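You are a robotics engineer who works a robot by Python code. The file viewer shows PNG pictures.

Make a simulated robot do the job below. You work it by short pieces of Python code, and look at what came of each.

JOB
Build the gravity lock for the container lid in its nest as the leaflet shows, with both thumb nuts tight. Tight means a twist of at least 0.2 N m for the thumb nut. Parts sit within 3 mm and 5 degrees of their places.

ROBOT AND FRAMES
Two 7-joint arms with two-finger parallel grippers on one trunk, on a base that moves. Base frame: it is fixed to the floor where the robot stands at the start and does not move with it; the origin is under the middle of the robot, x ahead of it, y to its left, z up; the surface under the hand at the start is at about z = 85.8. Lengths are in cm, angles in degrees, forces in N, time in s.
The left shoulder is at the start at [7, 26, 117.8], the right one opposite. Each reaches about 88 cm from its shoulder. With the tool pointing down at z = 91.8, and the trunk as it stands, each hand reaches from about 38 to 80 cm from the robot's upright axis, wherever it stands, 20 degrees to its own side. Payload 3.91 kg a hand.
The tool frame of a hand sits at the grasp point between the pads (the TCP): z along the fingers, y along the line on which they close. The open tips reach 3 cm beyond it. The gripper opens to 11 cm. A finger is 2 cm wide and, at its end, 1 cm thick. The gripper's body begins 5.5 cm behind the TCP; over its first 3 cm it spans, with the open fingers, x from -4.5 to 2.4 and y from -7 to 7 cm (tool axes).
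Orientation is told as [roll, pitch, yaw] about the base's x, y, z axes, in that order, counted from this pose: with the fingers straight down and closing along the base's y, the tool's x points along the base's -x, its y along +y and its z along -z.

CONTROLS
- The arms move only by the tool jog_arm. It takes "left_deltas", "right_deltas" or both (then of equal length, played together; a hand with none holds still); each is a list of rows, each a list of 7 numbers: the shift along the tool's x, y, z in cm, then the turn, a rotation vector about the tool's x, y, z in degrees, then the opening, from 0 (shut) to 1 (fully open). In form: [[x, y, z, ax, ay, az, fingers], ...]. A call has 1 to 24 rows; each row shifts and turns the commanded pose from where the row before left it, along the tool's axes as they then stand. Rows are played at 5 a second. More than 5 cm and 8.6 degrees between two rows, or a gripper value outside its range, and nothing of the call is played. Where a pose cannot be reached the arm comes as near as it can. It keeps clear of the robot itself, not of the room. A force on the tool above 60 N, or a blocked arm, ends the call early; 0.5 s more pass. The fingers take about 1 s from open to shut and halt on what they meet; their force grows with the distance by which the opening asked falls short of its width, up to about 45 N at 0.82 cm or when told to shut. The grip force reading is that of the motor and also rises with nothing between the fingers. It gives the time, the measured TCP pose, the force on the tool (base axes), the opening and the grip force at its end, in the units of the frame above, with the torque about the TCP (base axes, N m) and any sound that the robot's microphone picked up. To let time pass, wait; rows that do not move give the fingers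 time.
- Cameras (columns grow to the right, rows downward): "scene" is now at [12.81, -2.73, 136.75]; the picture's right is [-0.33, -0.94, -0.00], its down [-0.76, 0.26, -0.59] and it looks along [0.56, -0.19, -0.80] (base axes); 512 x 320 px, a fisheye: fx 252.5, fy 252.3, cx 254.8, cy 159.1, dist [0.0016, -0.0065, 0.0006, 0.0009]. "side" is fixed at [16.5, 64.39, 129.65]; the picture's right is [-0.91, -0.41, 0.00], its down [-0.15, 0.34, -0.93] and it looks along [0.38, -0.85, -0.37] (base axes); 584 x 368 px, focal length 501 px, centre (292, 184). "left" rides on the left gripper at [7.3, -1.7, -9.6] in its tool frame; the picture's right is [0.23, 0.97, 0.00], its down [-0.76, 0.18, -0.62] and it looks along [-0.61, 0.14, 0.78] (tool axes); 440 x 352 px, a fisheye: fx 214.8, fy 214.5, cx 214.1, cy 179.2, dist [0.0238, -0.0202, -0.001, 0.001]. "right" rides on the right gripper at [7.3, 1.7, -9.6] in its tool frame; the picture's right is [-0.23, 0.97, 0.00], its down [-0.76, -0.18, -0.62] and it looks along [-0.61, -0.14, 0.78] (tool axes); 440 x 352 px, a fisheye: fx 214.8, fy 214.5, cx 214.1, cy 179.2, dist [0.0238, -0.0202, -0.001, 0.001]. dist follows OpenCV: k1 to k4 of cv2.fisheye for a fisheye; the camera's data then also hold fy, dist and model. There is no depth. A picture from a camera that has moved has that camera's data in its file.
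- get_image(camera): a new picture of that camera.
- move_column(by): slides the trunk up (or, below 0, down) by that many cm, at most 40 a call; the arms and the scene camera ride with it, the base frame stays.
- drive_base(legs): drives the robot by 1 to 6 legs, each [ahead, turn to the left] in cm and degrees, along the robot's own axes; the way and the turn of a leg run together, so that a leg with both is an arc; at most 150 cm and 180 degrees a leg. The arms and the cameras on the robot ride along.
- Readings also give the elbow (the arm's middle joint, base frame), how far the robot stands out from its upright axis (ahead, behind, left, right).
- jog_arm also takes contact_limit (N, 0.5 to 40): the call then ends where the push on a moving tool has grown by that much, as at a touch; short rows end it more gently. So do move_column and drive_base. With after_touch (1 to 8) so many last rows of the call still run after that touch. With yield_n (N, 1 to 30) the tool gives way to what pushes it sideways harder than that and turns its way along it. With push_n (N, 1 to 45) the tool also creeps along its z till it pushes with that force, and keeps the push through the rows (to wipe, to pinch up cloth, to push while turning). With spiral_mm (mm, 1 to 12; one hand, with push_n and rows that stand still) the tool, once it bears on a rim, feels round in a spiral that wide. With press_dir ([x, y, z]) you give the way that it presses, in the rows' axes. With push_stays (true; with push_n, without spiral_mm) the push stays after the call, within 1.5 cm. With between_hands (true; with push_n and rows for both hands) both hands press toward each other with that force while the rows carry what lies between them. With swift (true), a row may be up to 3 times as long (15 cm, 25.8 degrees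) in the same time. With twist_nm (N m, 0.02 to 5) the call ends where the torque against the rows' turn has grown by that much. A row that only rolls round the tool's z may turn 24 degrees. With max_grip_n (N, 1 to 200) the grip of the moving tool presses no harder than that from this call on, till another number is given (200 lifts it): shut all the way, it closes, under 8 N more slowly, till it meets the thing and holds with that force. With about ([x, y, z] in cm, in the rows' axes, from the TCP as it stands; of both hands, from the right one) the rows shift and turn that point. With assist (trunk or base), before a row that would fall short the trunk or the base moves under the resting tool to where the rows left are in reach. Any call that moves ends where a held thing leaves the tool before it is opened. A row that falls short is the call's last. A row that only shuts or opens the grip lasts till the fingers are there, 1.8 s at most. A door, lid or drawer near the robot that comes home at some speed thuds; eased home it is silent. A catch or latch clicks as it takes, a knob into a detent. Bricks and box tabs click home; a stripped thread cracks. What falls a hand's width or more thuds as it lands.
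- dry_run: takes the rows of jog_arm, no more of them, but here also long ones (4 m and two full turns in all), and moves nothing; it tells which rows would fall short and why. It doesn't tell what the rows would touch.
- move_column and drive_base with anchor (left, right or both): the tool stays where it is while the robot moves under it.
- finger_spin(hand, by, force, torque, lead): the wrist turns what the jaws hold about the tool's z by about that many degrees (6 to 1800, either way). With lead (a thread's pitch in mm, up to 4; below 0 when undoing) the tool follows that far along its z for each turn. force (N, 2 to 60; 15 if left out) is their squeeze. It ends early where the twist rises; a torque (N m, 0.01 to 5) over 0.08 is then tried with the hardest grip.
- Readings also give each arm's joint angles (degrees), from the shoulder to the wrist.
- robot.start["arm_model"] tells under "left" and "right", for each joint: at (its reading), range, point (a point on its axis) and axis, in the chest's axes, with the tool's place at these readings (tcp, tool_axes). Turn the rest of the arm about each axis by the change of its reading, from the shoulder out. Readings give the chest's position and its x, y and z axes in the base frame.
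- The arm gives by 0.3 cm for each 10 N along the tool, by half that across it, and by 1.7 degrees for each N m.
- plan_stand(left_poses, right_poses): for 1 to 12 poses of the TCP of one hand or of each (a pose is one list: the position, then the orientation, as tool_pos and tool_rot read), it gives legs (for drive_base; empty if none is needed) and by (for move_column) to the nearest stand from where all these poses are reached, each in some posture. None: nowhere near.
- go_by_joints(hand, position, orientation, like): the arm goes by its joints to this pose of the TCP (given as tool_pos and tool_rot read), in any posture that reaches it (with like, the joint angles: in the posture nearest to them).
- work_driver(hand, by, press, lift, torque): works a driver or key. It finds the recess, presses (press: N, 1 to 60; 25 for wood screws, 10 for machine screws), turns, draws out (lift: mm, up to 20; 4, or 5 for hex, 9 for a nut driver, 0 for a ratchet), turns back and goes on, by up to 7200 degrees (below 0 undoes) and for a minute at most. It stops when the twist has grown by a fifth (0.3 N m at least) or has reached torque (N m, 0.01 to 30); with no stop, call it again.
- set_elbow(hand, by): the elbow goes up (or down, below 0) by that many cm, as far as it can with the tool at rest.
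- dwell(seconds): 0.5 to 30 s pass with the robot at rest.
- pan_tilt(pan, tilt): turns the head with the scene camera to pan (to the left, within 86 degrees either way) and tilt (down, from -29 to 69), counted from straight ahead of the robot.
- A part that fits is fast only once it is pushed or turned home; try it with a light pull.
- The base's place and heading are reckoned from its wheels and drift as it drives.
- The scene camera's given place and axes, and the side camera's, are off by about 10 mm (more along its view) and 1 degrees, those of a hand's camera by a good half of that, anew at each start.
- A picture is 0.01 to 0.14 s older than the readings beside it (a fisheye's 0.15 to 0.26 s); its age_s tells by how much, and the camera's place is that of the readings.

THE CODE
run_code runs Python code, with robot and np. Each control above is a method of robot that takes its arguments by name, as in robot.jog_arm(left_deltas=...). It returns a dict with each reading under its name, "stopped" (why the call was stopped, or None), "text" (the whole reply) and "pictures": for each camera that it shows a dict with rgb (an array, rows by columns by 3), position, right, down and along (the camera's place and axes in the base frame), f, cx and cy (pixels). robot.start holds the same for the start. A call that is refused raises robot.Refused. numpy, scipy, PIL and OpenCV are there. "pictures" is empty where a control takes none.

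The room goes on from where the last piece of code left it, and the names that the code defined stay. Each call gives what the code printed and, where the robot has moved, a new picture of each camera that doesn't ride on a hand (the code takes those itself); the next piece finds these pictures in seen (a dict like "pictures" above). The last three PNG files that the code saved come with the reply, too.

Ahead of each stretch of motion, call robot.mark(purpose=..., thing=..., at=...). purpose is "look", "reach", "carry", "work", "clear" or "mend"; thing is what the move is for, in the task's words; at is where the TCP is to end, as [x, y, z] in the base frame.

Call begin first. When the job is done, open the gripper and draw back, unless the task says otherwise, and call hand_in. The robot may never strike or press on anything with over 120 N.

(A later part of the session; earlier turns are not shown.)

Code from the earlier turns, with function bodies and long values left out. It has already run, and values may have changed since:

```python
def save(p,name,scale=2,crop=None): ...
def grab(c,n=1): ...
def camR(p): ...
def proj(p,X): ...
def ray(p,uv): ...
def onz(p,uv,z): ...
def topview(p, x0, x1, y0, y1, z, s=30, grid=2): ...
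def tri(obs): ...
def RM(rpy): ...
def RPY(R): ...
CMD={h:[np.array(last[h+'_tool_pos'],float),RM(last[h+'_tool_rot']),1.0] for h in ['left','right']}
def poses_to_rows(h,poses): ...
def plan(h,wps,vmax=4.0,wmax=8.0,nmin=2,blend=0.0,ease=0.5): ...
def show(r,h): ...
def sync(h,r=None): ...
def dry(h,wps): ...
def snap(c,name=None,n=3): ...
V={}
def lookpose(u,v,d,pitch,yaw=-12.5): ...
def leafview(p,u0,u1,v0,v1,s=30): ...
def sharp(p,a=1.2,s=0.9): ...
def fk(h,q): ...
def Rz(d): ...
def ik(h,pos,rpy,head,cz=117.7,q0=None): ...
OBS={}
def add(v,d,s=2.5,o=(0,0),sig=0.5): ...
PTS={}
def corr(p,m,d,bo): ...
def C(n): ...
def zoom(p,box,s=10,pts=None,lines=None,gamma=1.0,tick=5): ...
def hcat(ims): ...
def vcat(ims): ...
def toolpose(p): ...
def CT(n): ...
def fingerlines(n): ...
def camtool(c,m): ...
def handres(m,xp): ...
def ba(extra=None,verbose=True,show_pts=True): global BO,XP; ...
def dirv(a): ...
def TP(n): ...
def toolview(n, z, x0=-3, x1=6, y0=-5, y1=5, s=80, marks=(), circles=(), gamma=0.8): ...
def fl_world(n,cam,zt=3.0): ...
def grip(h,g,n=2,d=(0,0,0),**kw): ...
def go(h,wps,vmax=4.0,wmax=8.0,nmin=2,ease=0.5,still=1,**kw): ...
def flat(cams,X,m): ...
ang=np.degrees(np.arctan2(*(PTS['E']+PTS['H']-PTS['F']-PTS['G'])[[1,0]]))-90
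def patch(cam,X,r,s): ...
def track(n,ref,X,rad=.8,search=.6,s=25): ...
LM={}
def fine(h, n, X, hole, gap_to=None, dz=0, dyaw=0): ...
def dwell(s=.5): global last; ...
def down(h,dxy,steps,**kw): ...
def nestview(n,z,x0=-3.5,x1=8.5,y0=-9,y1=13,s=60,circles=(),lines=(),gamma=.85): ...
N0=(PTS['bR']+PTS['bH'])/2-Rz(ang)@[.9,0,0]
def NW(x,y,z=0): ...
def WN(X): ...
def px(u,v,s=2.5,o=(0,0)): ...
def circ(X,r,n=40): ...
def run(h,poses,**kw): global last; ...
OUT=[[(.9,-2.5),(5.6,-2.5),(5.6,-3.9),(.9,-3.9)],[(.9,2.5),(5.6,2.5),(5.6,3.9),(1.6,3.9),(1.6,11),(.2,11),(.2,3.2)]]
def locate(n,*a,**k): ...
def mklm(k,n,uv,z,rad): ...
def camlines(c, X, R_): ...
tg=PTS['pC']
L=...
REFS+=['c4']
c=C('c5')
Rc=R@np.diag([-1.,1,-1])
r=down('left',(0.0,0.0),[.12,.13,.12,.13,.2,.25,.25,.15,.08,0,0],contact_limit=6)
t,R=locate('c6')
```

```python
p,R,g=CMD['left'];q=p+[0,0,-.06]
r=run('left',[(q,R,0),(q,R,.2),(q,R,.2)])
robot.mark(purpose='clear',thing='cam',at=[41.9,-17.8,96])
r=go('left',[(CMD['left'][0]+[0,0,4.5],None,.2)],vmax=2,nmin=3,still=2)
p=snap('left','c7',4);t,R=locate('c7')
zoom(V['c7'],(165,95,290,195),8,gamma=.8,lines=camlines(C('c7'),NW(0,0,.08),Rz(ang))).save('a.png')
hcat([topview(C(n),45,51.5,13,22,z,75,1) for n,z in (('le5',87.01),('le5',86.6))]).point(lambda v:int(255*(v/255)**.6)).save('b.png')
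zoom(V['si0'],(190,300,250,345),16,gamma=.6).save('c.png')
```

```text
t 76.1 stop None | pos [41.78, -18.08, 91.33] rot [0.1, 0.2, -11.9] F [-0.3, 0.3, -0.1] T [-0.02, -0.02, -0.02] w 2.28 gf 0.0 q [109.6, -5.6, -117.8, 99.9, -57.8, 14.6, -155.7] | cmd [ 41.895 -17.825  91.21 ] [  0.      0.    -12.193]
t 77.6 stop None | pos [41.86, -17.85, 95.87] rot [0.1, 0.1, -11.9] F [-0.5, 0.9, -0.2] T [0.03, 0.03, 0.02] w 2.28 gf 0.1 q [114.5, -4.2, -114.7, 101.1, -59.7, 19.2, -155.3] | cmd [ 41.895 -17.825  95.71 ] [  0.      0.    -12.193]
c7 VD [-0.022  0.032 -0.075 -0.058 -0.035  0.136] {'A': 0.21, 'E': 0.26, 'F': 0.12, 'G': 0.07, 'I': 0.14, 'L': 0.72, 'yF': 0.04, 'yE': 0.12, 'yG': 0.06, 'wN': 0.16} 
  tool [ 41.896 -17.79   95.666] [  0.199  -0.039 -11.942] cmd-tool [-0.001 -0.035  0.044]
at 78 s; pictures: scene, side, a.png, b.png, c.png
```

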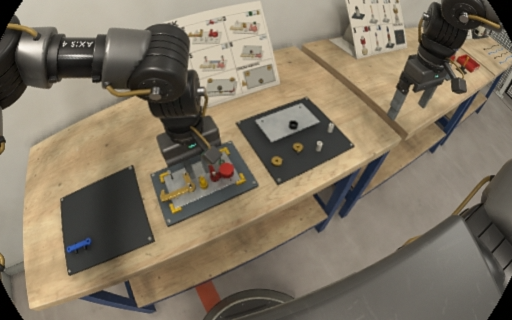

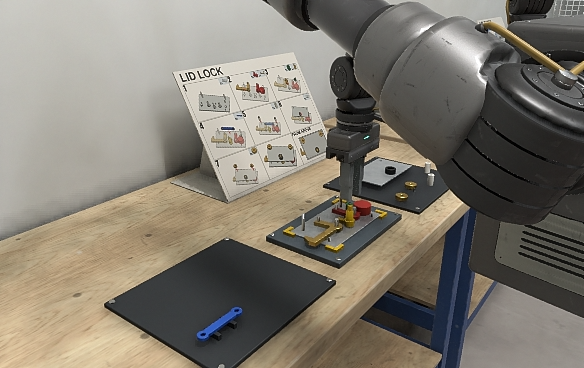

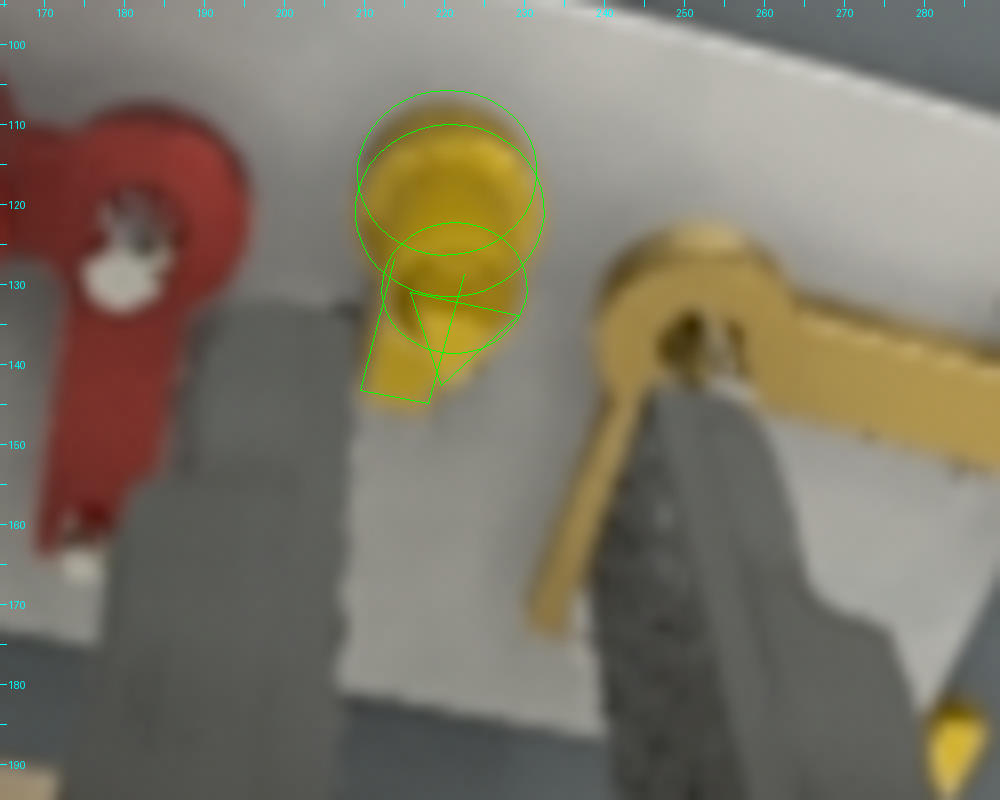

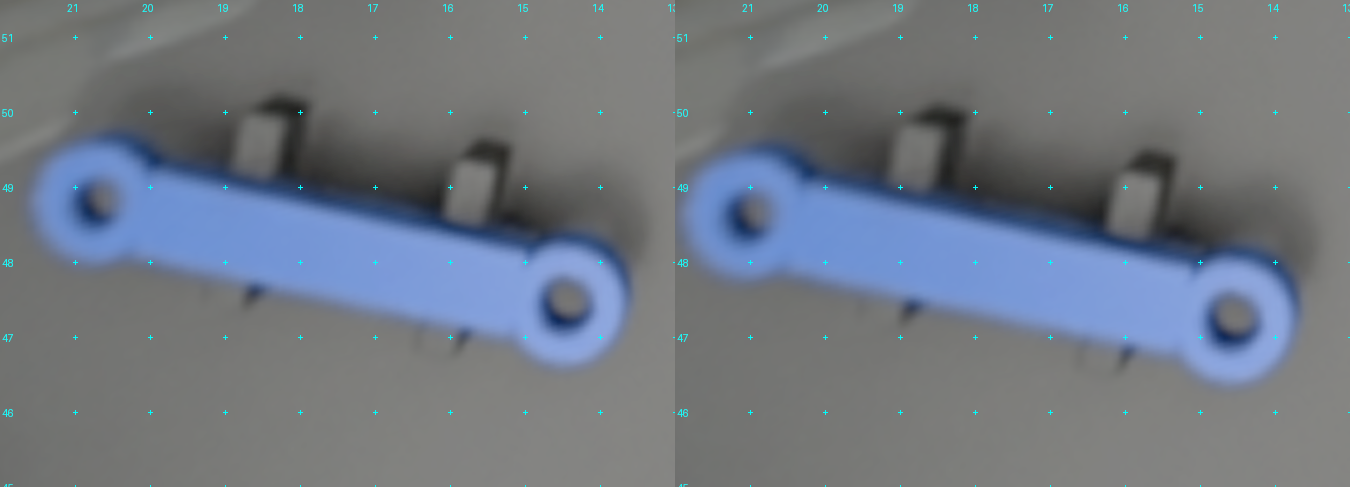

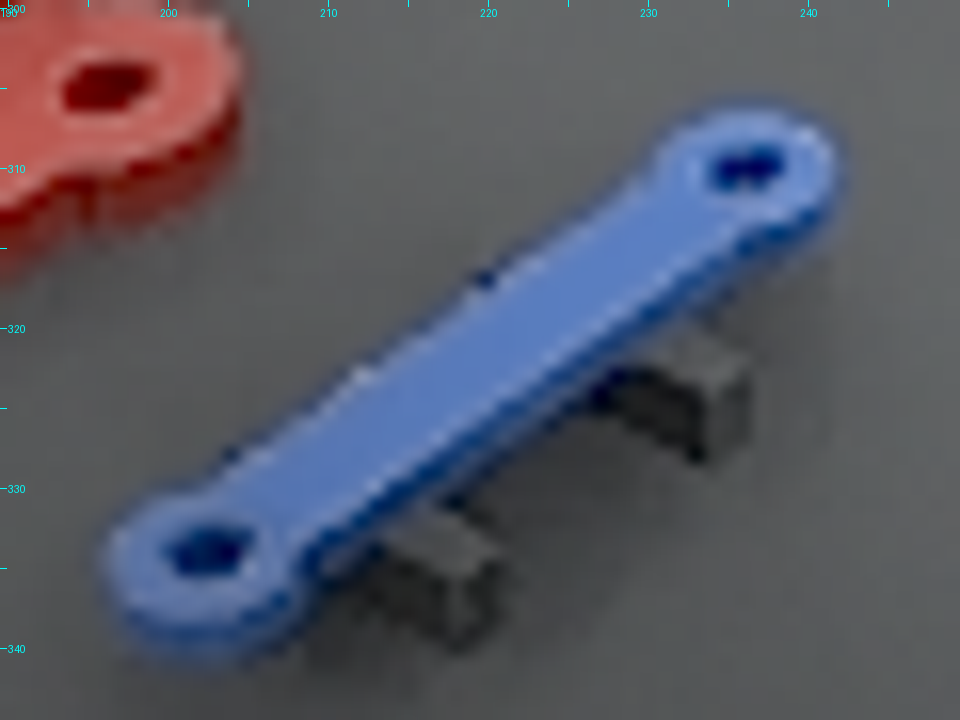

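```python
REFS+=['c7']
lm=(PTS['l1']+PTS['l2'])/2;la=np.degrees(np.arctan2(*(PTS['l2']-PTS['l1'])[[1,0]]));print(lm,la)
robot.mark(purpose='reach',thing='link',at=[float(lm[0]),float(lm[1]),89.55])
g=np.r_[lm[:2]+[.2,.05],91.8]
r=go('left',[(g+[-.8,-4,3.3],[0,0,68],.21),(g,[0,0,la],.21)],still=3)
p=snap('left','k1',4);LM.update(l1=1.0,l2=1.0);t,R=locate('k1');save(p,'a.png',2);print(R.T@(PTS['l1']-t),R.T@(PTS['l2']-t))
hcat([toolview('k1',t[2]-z,x0=-4.5,x1=4.5,y0=-3,y1=3,s=90,gamma=.6) for z in(87.01,86.6)]).save('b.png')
```

```text
[48.17  17.532 87.015] 77.87396567894878
t 81.3 stop None | pos [48.19, 17.61, 91.79] rot [0.1, 0.2, 77.9] F [0.3, -0.1, 0.0] T [-0.01, 0.01, -0.01] w 2.28 gf 0.0 q [116.5, 52.1, -127.2, 134.4, -67.7, 0.8, -93.2] | cmd [48.37  17.582 91.8  ] [ 0.     0.    77.874]
k1 VD [-0.144 -0.167  0.035 -0.004  0.005  0.057] {'C': 0.21, 'k3': 0.18, 'l1': 0.13} 
  tool [48.23  17.619 91.872] [ 0.085  0.198 77.961] cmd-tool [ 0.14  -0.037 -0.072]
[3.285 0.038 4.869] [-3.124  0.029  4.848]
at 81 s; pictures: scene, side, a.png, b.png
```

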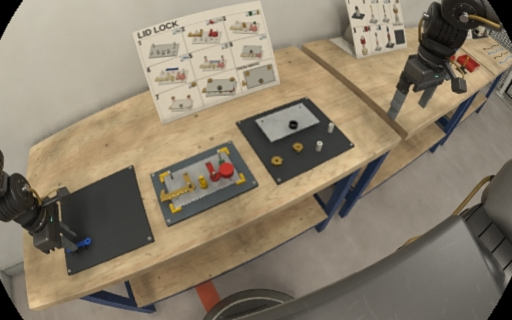

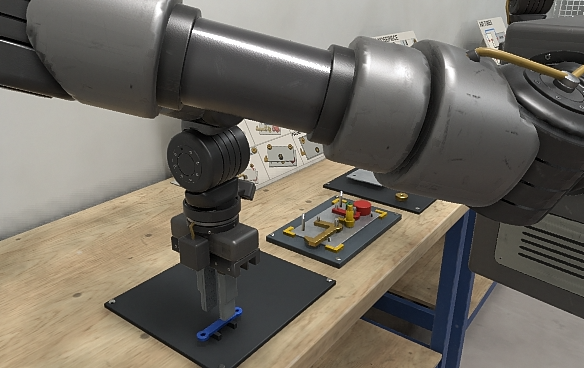

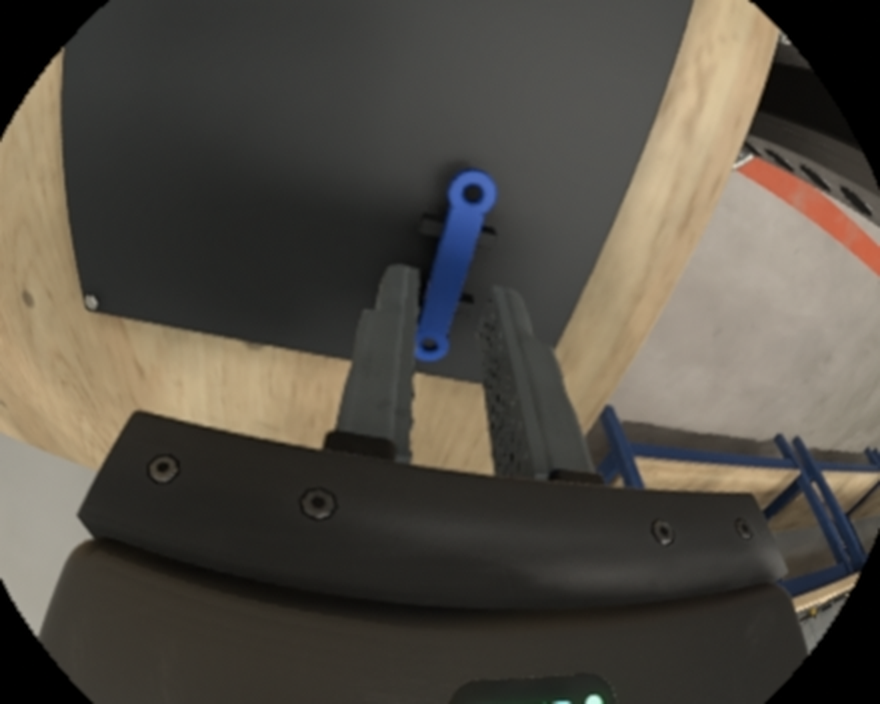

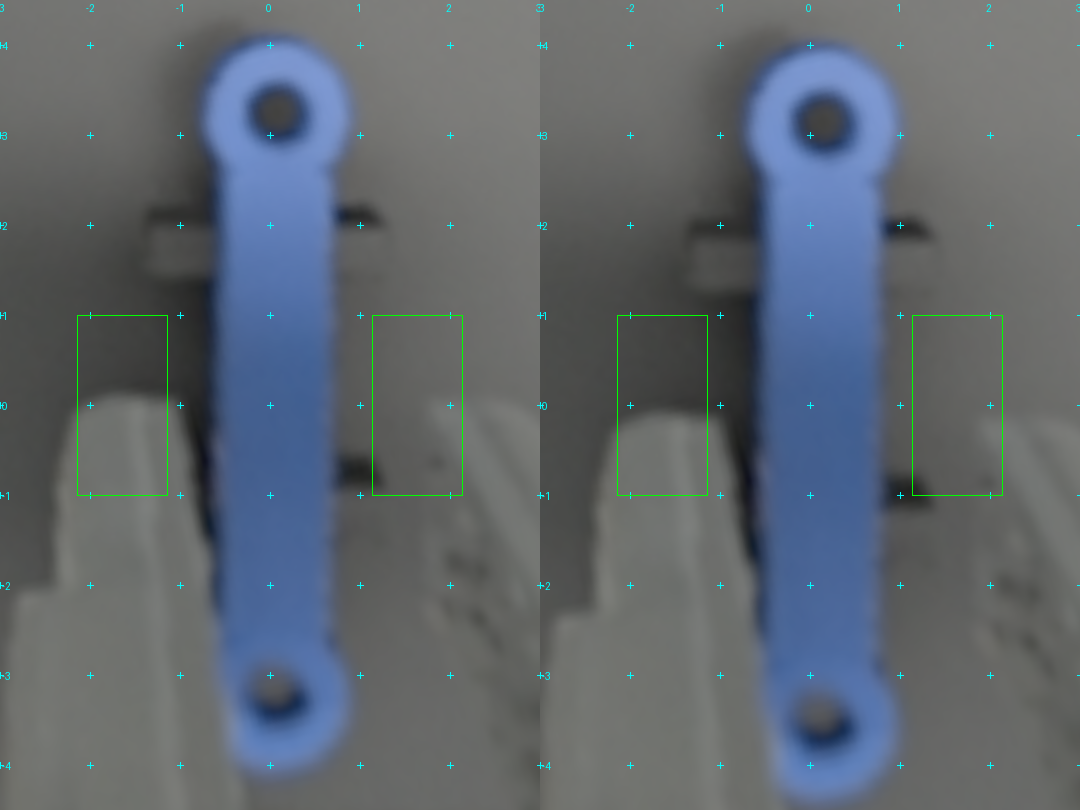

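```python
REFS+=['k1']
r=down('left',(.04,.07),[.45,.5,.5,.45,.25,.15,.05,0,0],contact_limit=4)
snap('left','k2',2);t,R=locate('k2');print(R.T@(PTS['l1']-t))
if ('k2','l1') in OBS and not r['stopped']:
    r=grip('left',0,3)
    snap('left','k3',3)
    robot.mark(purpose='carry',thing='link',at=[*map(float,NW(4.9,0)[:2]),90.3])
    if .9<r['left_grip_width']<1.3:
        p0=CMD['left'][0];g=NW(4.9,7.5,8.3)
        r=go('left',[(p0+[0,-.5,3],[0,0,ang+90],0),(p0+[0,-8,5.8],None,0),(g+[.15,0,0],None,0)],still=3)
        p=snap('left','k4',4);t,R=locate('k4');save(p,'a.png',2.5)
        hcat([toolview(n,2.5,y0=-2,y1=2,x0=0,x1=5,s=130) for n in('k2','k4')]).save('b.png')
        nestview('k4',1.75,x0=-1.5,x1=7.5,y0=-5,y1=8,s=90,circles=[(.9,-3.2,.4),(4.9,-3.2,.25),(.9,3.2,.4),(4.9,3.2,.25)]).save('c.png')
```

```text
t 83.3 stop None | pos [48.06, 17.47, 89.56] rot [0.0, 0.2, 77.8] F [0.8, -0.6, 0.6] T [0.02, -0.01, -0.02] w 2.28 gf 0.1 q [110.7, 52.3, -125.1, 133.3, -68.0, -3.1, -93.9] | cmd [48.293 17.558 89.45 ] [ 0.     0.    77.874]
k2 VD [-0.011 -0.086  0.029 -0.007  0.001 -0.02 ] {'C': 0.06, 'l1': 0.02} 
  tool [48.119 17.559 89.577] [ 0.035  0.021 77.868] cmd-tool [ 0.174 -0.001 -0.127]
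[ 3.219 -0.057  2.563]
t 84.3 stop None | pos [48.07, 17.46, 89.55] rot [0.0, 0.2, 77.8] F [-0.4, 0.0, 0.9] T [0.02, 0.01, -0.04] w 1.04 gf 45.1 q [110.6, 52.3, -125.1, 133.3, -68.0, -3.1, -93.9] | cmd [48.293 17.558 89.45 ] [ 0.     0.    77.874]
t 87.0 stop None | pos [48.19, -11.88, 95.03] rot [0.1, 0.2, 77.8] F [-1.1, 0.0, 0.1] T [0.0, 0.01, -0.01] w 1.04 gf 45.6 q [109.9, 8.0, -112.5, 102.2, -66.7, 15.2, -77.0] | cmd [ 48.347 -11.583  95.027] [ 0.     0.    77.807]
k4 VD [-0.016  0.008 -0.016  0.009 -0.007  0.118] {'A': 0.13, 'B': 0.27, 'H': 0.32, 'yE': 0.46} 
  tool [ 48.157 -11.73   94.933] [ 0.037  0.021 78.079] cmd-tool [0.19  0.147 0.094]
at 87 s; pictures: scene, side, a.png, b.png, c.png
```

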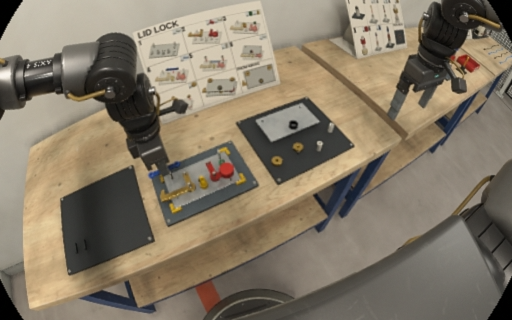

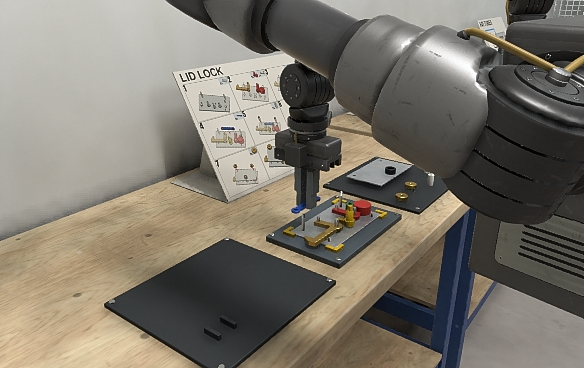

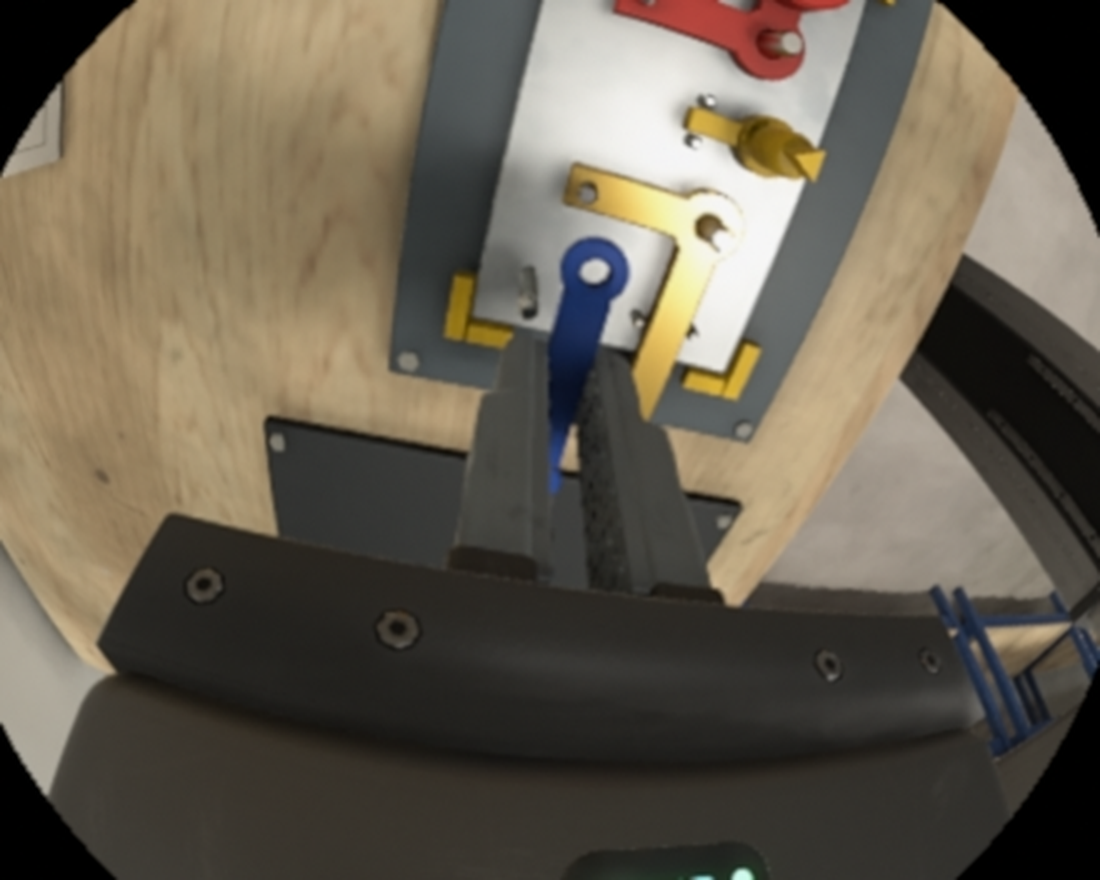

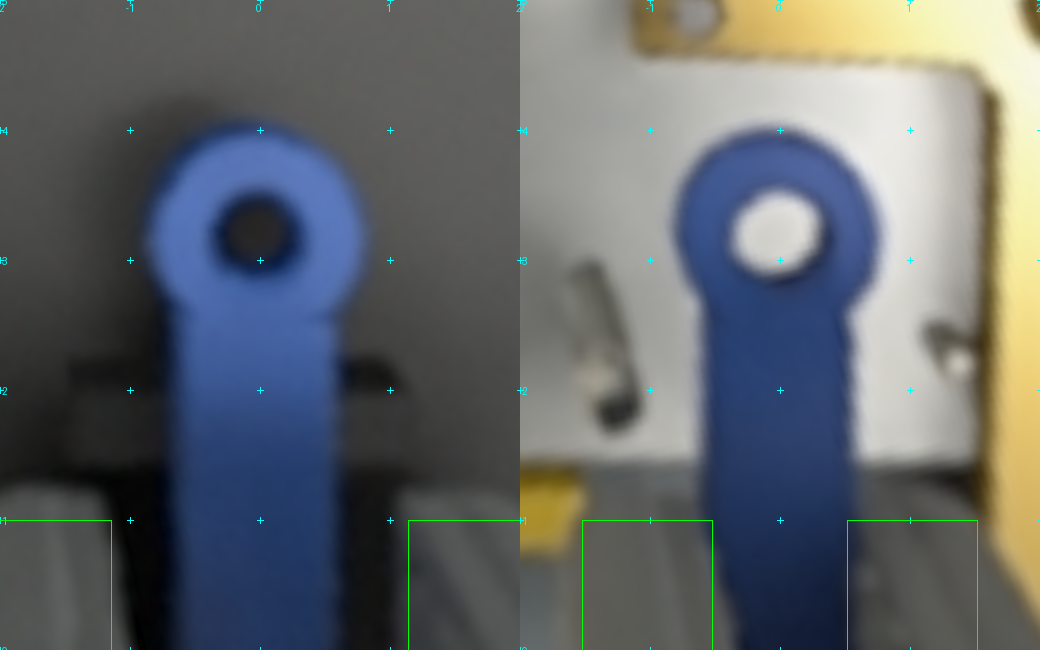

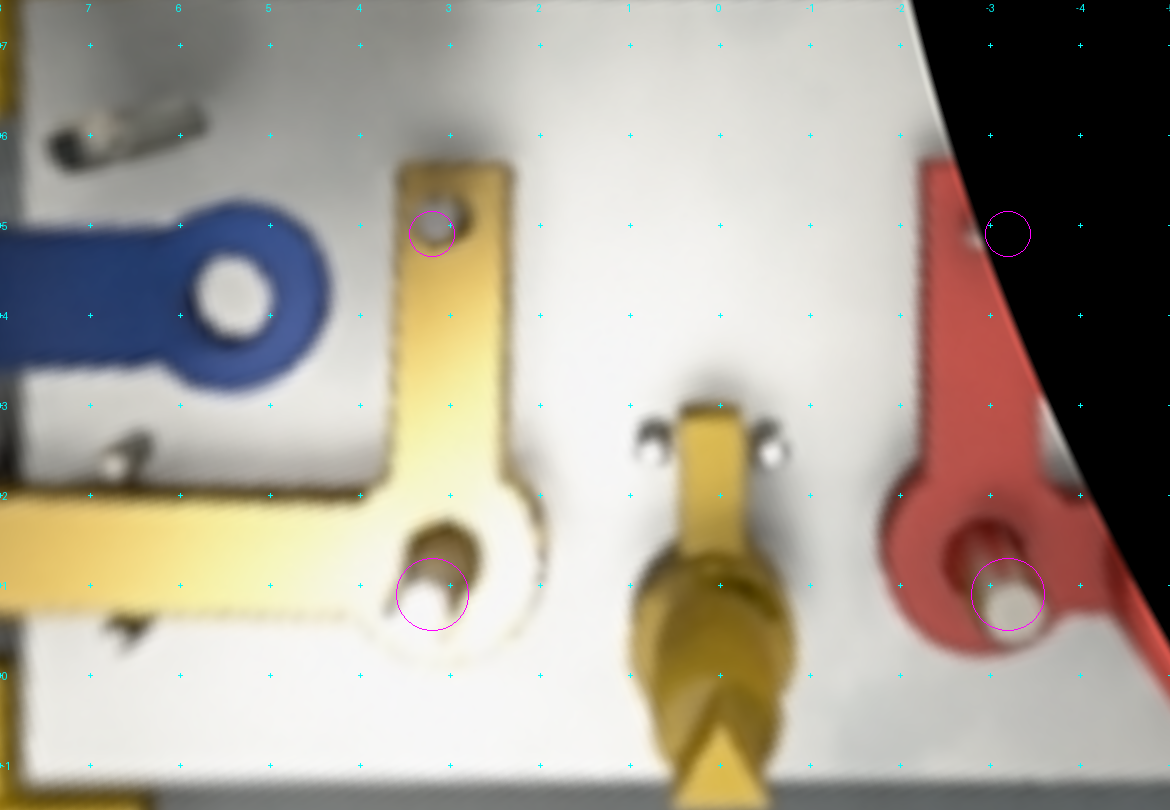

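```python
add('k4',dict(E=(743,429)));REFS+=['k4']
g=NW(4.98,-.03,5.85)+[.19,.1,.09]
r=go('left',[(g+Rz(ang)@[0,1.6,1.6],None,0),(g,None,0)],vmax=2.5,still=3)
p=snap('left','k5',4);t,R=locate('k5');save(p,'a.png',2.5)
nestview('k5',1.75,x0=-1.5,x1=7.5,y0=-9,y1=5,s=90,circles=[(.9,-3.2,.4),(4.9,-3.2,.25),(.9,3.2,.4),(4.9,3.2,.25)]).save('c.png')
snap('side','sk5',2);zoom(V['sk5'],(300,185,365,235),14).save('b.png')
```

```text
t 88.5 stop None | pos [46.94, -19.0, 92.73] rot [0.0, 0.2, 77.9] F [-0.6, -0.1, -0.5] T [-0.01, 0.01, -0.01] w 1.04 gf 44.7 q [106.2, -3.0, -113.0, 88.9, -66.3, 16.7, -78.3] | cmd [ 46.874 -18.86   92.667] [ 0.     0.    77.807]
k5 VD [-0.02  -0.251 -0.083 -0.029  0.008 -0.127] {'k2': 0.34, 'yF': 0.23} 
  tool [ 46.932 -18.93   92.56 ] [-0.005 -0.024 77.765] cmd-tool [-0.058  0.07   0.107]
at 89 s; pictures: scene, side, a.png, c.png, b.png
```

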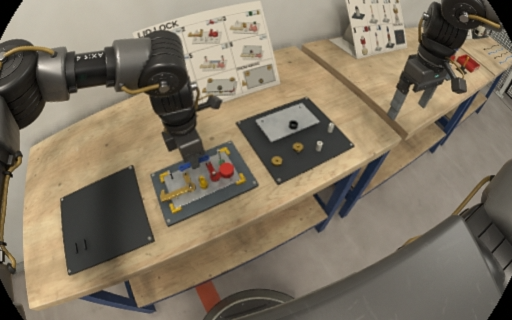

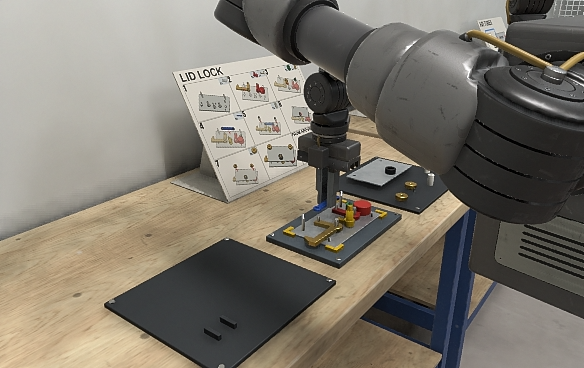

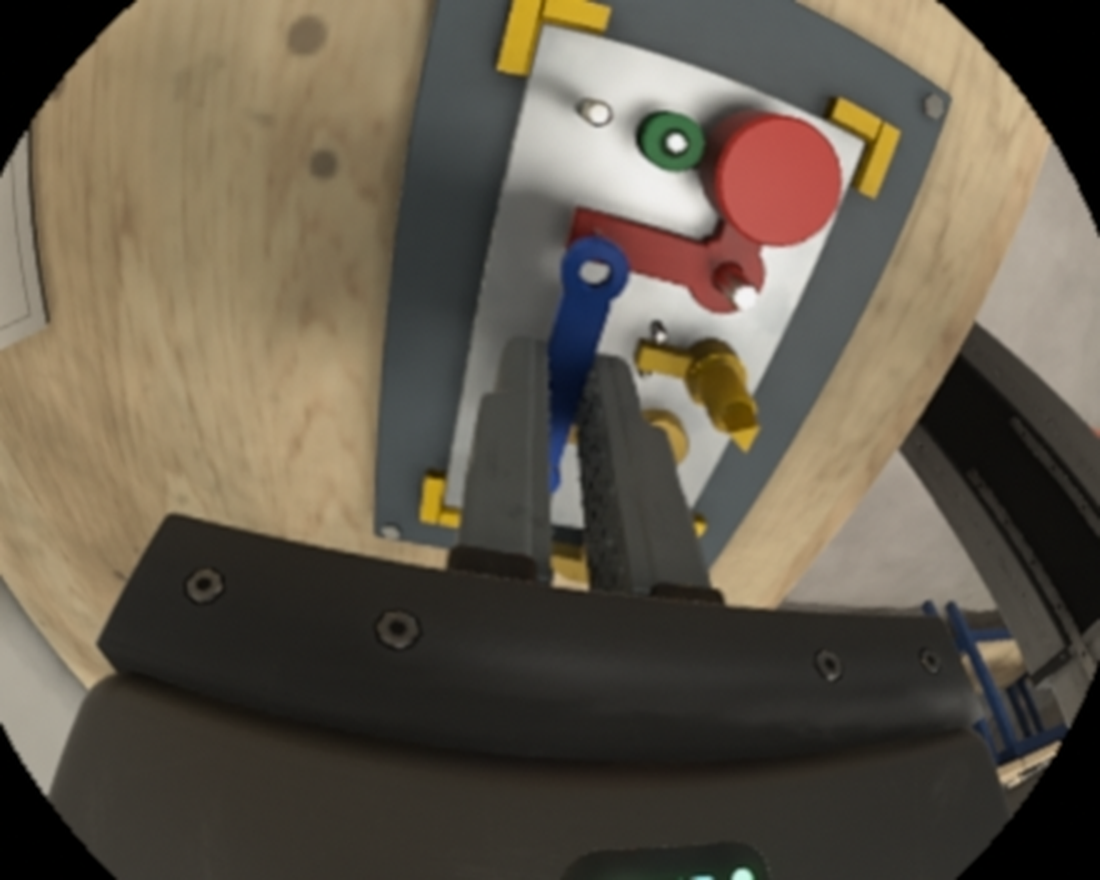

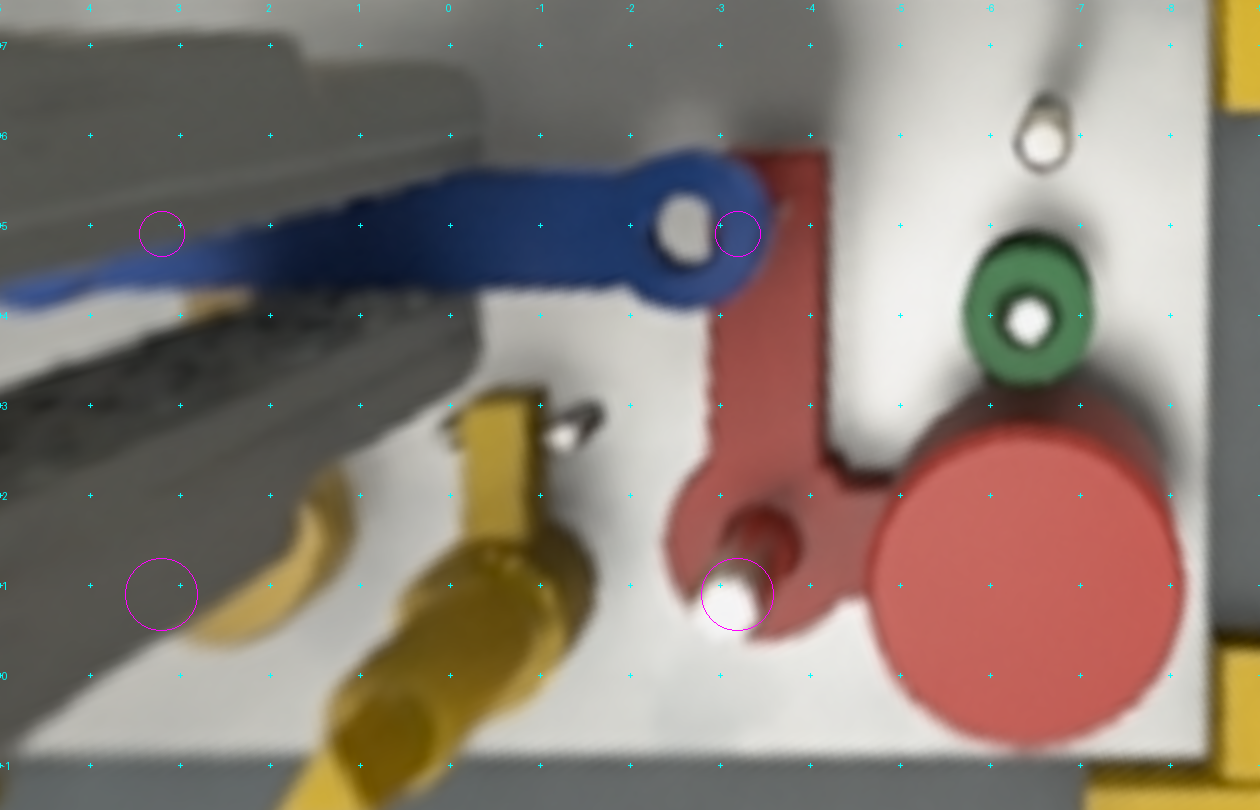

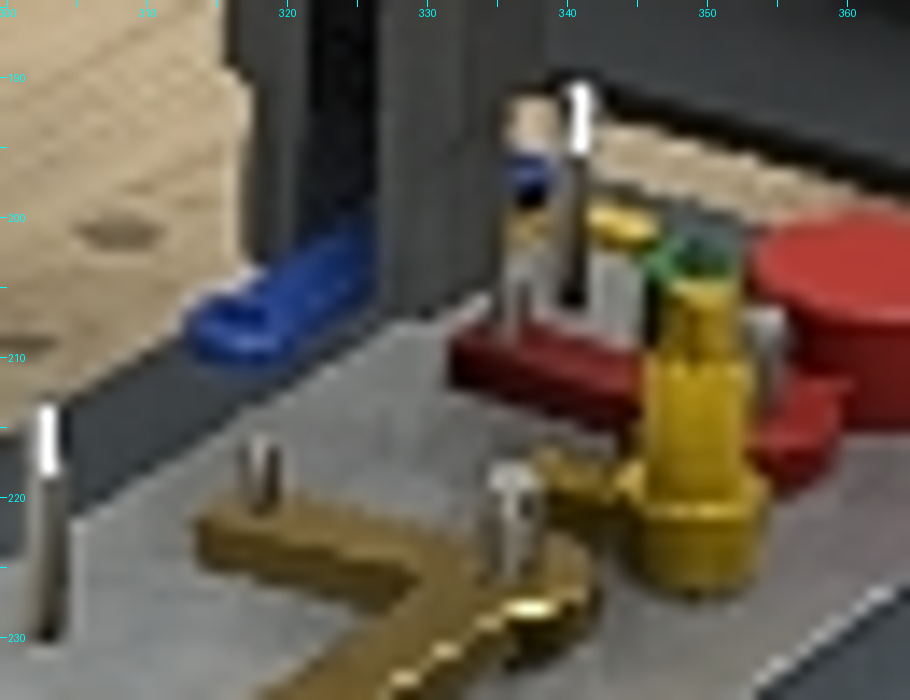

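```python
t,R=locate('k5',manual=dict(k1=px(306,35),k2=px(323,164),F=px(933,105),H=px(391,532)))
for k,uv in dict(sR=px(598,113),pG=px(676,142),pR=px(744,297),wN=px(779,180)).items():print(k,WN(onz(C('k5'),uv,PTS[k][2])),WN(PTS[k]))
print(WN(t),t[2]-N0[2]-.68)
zt=t[2]-N0[2]-.68
hcat([toolview('k5',zt,x0=1,x1=6,y0=-2,y1=6,s=100,circles=[(3.17,0,.3),(3.17,4,1.2)]),toolview('k5',2.55,x0=1,x1=6,y0=-2,y1=2,s=100,circles=[(3.15,0,.37),(3.15,0,.82)])]).save('a.png')
c=C('sk5');zoom(V['sk5'],(305,188,350,228),20,pts=[proj(c,t+R@[x,0,z]) for x in(3.15,-3.25) for z in(2.55,zt-1.1,zt)]).save('b.png')
```

```text
k5 VD [-0.024 -0.215 -0.    -0.074  0.002 -0.034] {'k2': 0.08, 'yF': 0.66, 'k1': 0.31, 'F': 0.53, 'H': 0.37} 
  tool [ 46.917 -18.902  92.637] [-0.02   0.018 77.858] cmd-tool [-0.043  0.042  0.03 ]
sR [ 6.069 -6.614  3.212] [ 5.944 -6.516  3.212]
pG [ 3.808 -6.417  1.306] [ 3.8   -6.344  1.306]
pR [ 0.995 -3.188  2.306] [ 0.904 -3.199  2.306]
wN [ 0.965 -6.414  1.6  ] [ 0.931 -6.384  1.6  ]
[5.195 0.076 5.91 ] 5.2300347145787285
at 89 s; pictures: a.png, b.png
```

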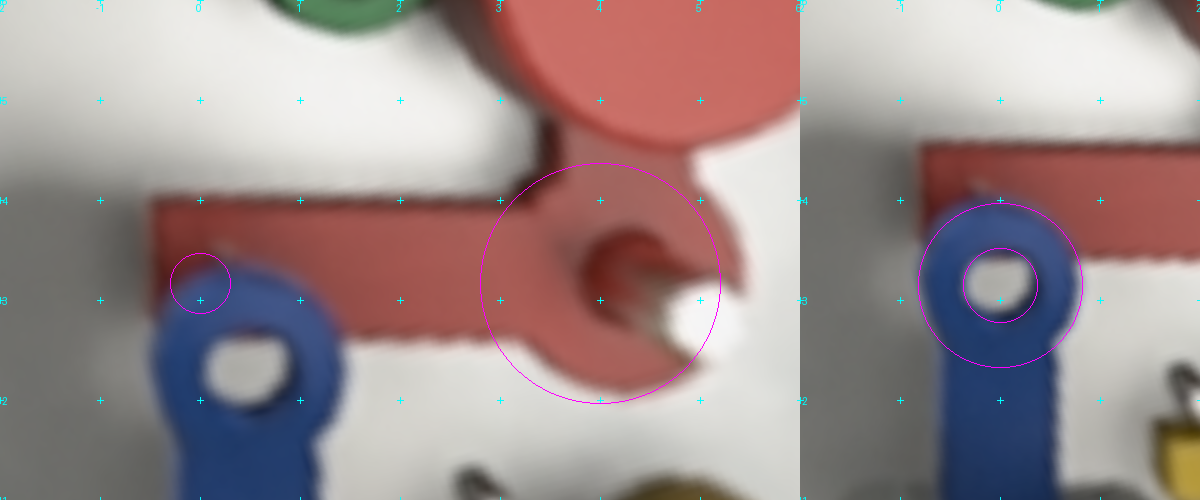

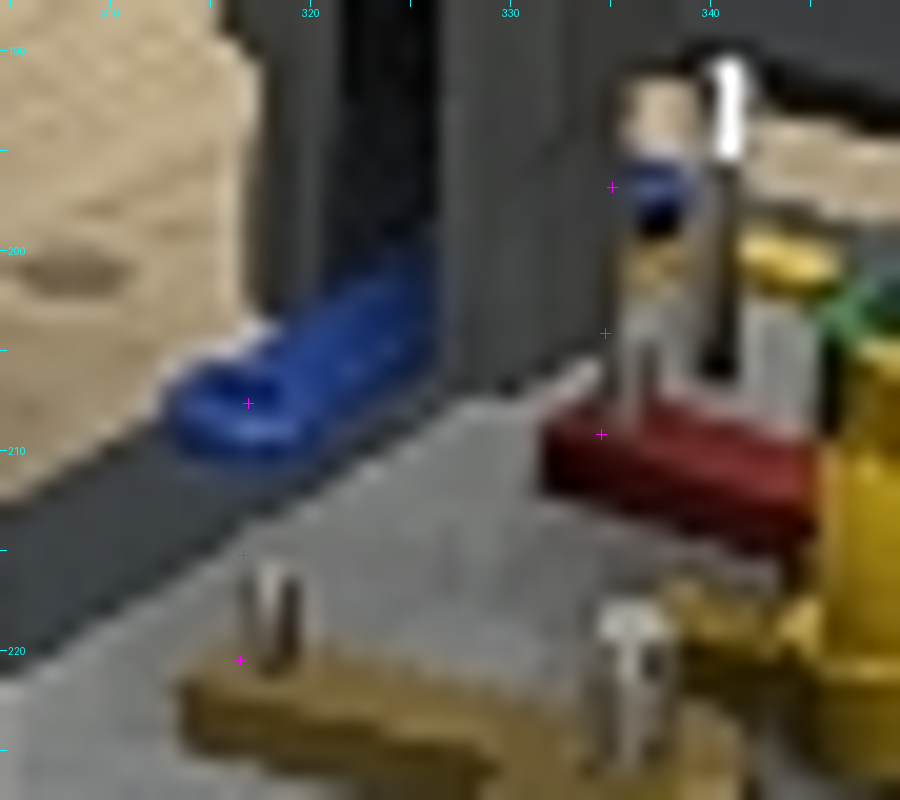

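```python
REFS+=['k5']
mklm('gN','k5',px(672,141),N0[2]+1.1,1.0);OBS[('k5','wN')]=(proj(C('k5'),PTS['wN']),.5)
t5,R5=TP('k5');PINR=t5+R5@[3.28,.22,zt]
r=down('left',(.10,.22),[.3,.35,.2,0,0,0])
snap('left','k6',4);t,R=locate('k6');print(R.T@(PINR-t));snap('side','sx',2);zt=t[2]-N0[2]-.68
c=C('sx');hcat([toolview('k6',zt,x0=1,x1=6,y0=-2,y1=3,s=120,circles=[(3.17,0,.3)]),zoom(V['sx'],(305,188,350,228),16,pts=[proj(c,t+R@[x,0,z]) for x in(3.15,-3.25) for z in(2.55,zt)])]).save('b.png')
```

```text
t 89.8 stop None | pos [46.45, -19.04, 91.87] rot [0.1, 0.2, 77.8] F [-0.8, 0.9, -0.1] T [-0.01, 0.0, 0.01] w 1.04 gf 44.9 q [105.4, -3.3, -113.3, 89.1, -65.9, 15.7, -77.9] | cmd [ 46.638 -18.911  91.817] [ 0.     0.    77.807]
k6 VD [ 0.021 -0.089 -0.024  0.012 -0.011  0.021] {'F': 0.08, 'H': 0.16, 'k1': 0.62, 'k2': 0.26, 'yF': 0.03, 'wN': 0.08, 'gN': 0.14} 
  tool [ 46.609 -18.97   91.843] [-0.048  0.089 77.895] cmd-tool [ 0.029  0.059 -0.026]
[ 3.144 -0.062  4.44 ]
at 90 s; pictures: scene, side, b.png
```

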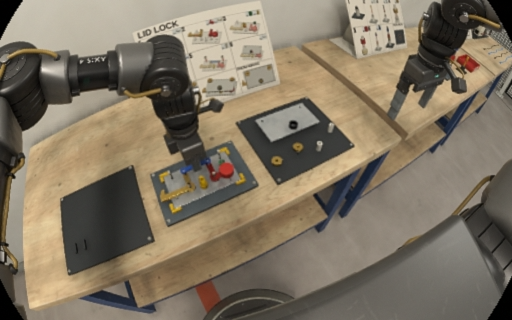

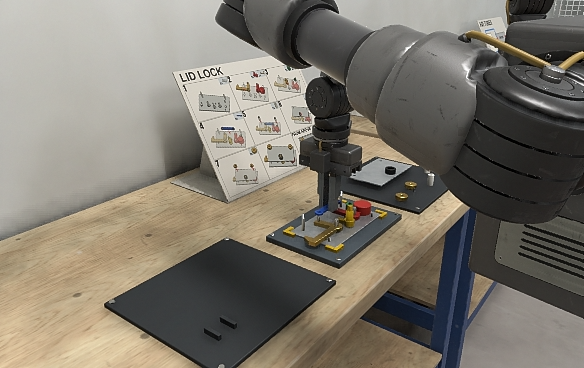

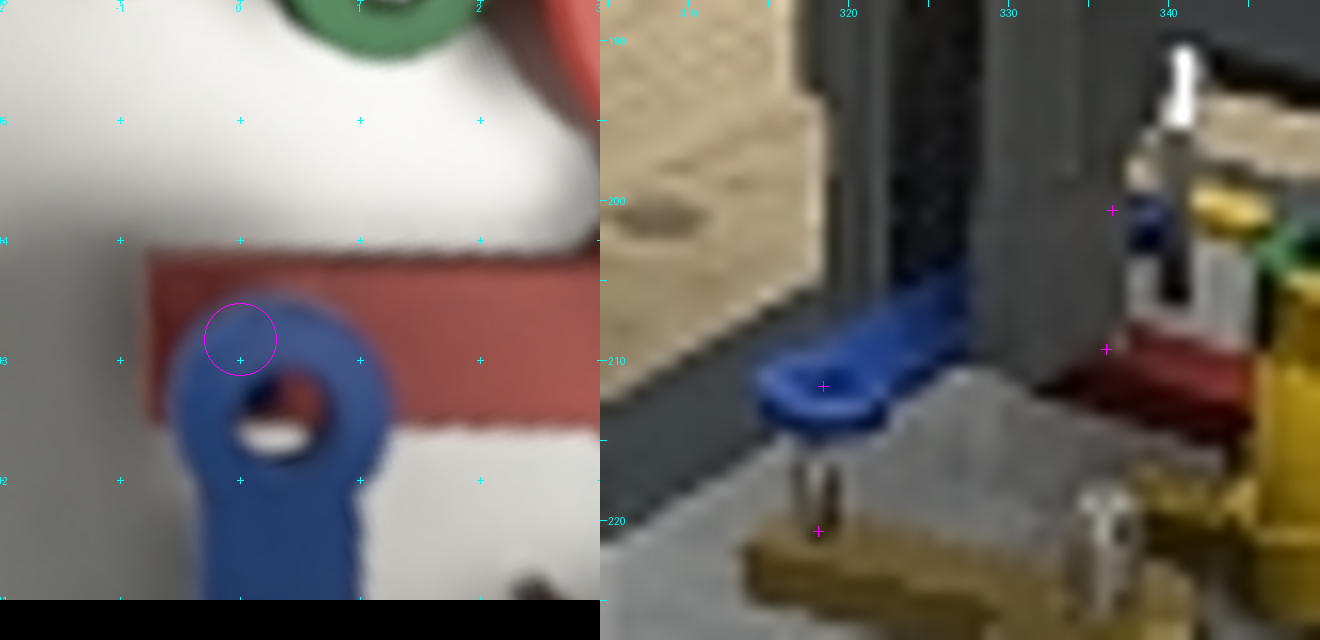

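```python
r=down('left',(0,-.04),[.12,.13,.13,.14,.2,.25,.22,.15,.08,0,0],contact_limit=5)
snap('left','k7',4);t,R=locate('k7');print(R.T@(PINR-t));snap('side','sx',2);zt=t[2]-N0[2]-.68
c=C('sx');hcat([toolview('k7',2.55,x0=1,x1=6,y0=-2,y1=3,s=120,circles=[(3.15,0,.82)]),zoom(V['sx'],(305,192,350,232),16,pts=[proj(c,t+R@[x,0,z]) for x in(3.15,-3.25) for z in(2.55,)])]).save('b.png')
```

```text
t 92.2 stop None | pos [46.53, -19.2, 90.4] rot [0.0, 0.2, 77.9] F [2.3, 0.4, 0.7] T [-0.03, 0.01, -0.02] w 1.04 gf 45.3 q [103.8, -3.6, -114.1, 88.5, -65.2, 14.4, -78.2] | cmd [ 46.677 -18.919  90.397] [ 0.     0.    77.807]
k7 VD [ 0.029 -0.073 -0.046  0.002 -0.034 -0.063] {'F': 0.1, 'k1': 1.5, 'k2': 0.41, 'yF': 0.25, 'wN': 1.27, 'gN': 0.14} 
  tool [ 46.661 -18.982  90.324] [-0.024  0.149 77.891] cmd-tool [0.016 0.062 0.073]
[ 3.142 -0.012  2.924]
at 92 s; pictures: scene, side, b.png
```

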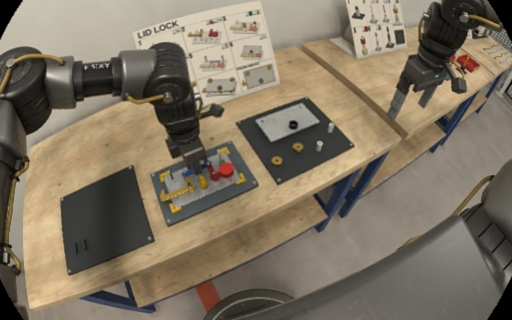

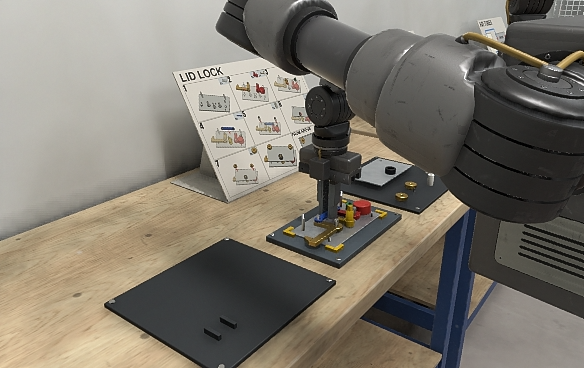

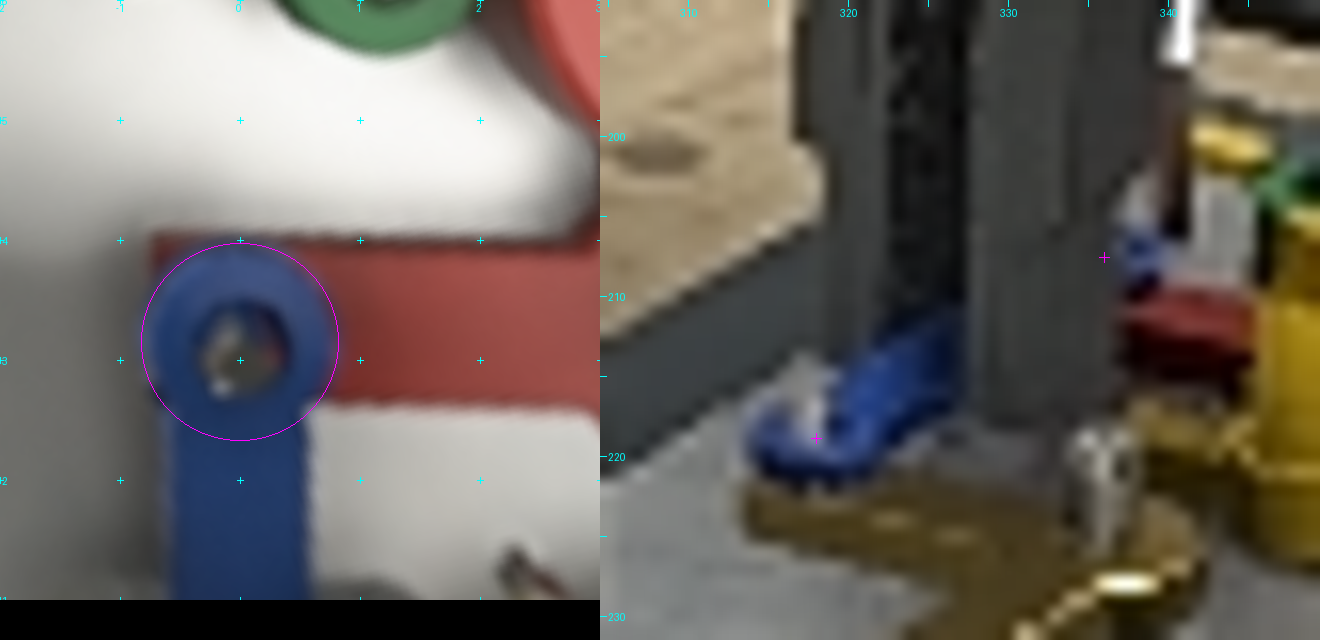

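```python
p,R,g=CMD['left'];q=p+[.02,0,-.02]
r=run('left',[(q,R,.19),(q,R,.19)])
robot.mark(purpose='clear',thing='link',at=[59,13,101])
r=go('left',[(CMD['left'][0]+[0,0,3],None,.19),(CMD['left'][0]+[1.2,4,6.3],None,.3)],vmax=2.5,nmin=3,still=2)
p=snap('left','k8',4);t,R=locate('k8');save(p,'a.png',2.5)
r=go('left',[([59,13,101],[0,0,50],.5)],still=0)
snap('side','sk8',3);zoom(V['sk8'],(290,185,385,255),12).save('b.png')
nestview('k8',.68,circles=[(.9,-3.2,1.2),(4.9,-3.2,.25),(.9,3.2,1.2),(4.9,3.2,.25)],lines=OUT+[[(1,.4),(2.6,.4),(2.6,-.4),(1,-.4)]],s=60).save('c.png')
```

```text
t 93.0 stop None | pos [46.5, -19.1, 90.27] rot [0.0, 0.2, 77.8] F [0.5, -0.5, -0.5] T [-0.02, 0.05, 0.04] w 2.08 gf 0.0 q [103.8, -3.6, -114.1, 88.6, -65.2, 14.3, -78.0] | cmd [ 46.697 -18.919  90.377] [ 0.     0.    77.807]
t 94.7 stop None | pos [47.7, -15.12, 96.72] rot [0.0, 0.3, 77.8] F [-0.2, 0.3, -0.9] T [-0.01, -0.01, -0.01] w 3.28 gf 0.0 q [111.2, 3.6, -111.7, 97.0, -67.2, 18.5, -77.4] | cmd [ 47.897 -14.919  96.677] [ 0.     0.    77.807]
k8 VD [-0.007 -0.094 -0.043 -0.025 -0.015  0.123] {'B': 0.27, 'H': 0.59, 'k2': 0.44, 'yF': 0.19} 
  tool [ 47.746 -14.971  96.542] [-0.109  0.176 77.989] cmd-tool [0.151 0.052 0.135]
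t 96.8 stop None | pos [58.82, 13.13, 101.22] rot [-0.1, 0.3, 50.1] F [0.2, 0.0, 0.2] T [-0.01, -0.01, 0.02] w 5.46 gf 0.1 q [125.1, 42.1, -126.3, 109.4, -70.7, 20.2, -135.8] | cmd [ 59.  13. 101.] [ 0.  0. 50.]
at 97 s; pictures: scene, side, a.png, b.png, c.png
```

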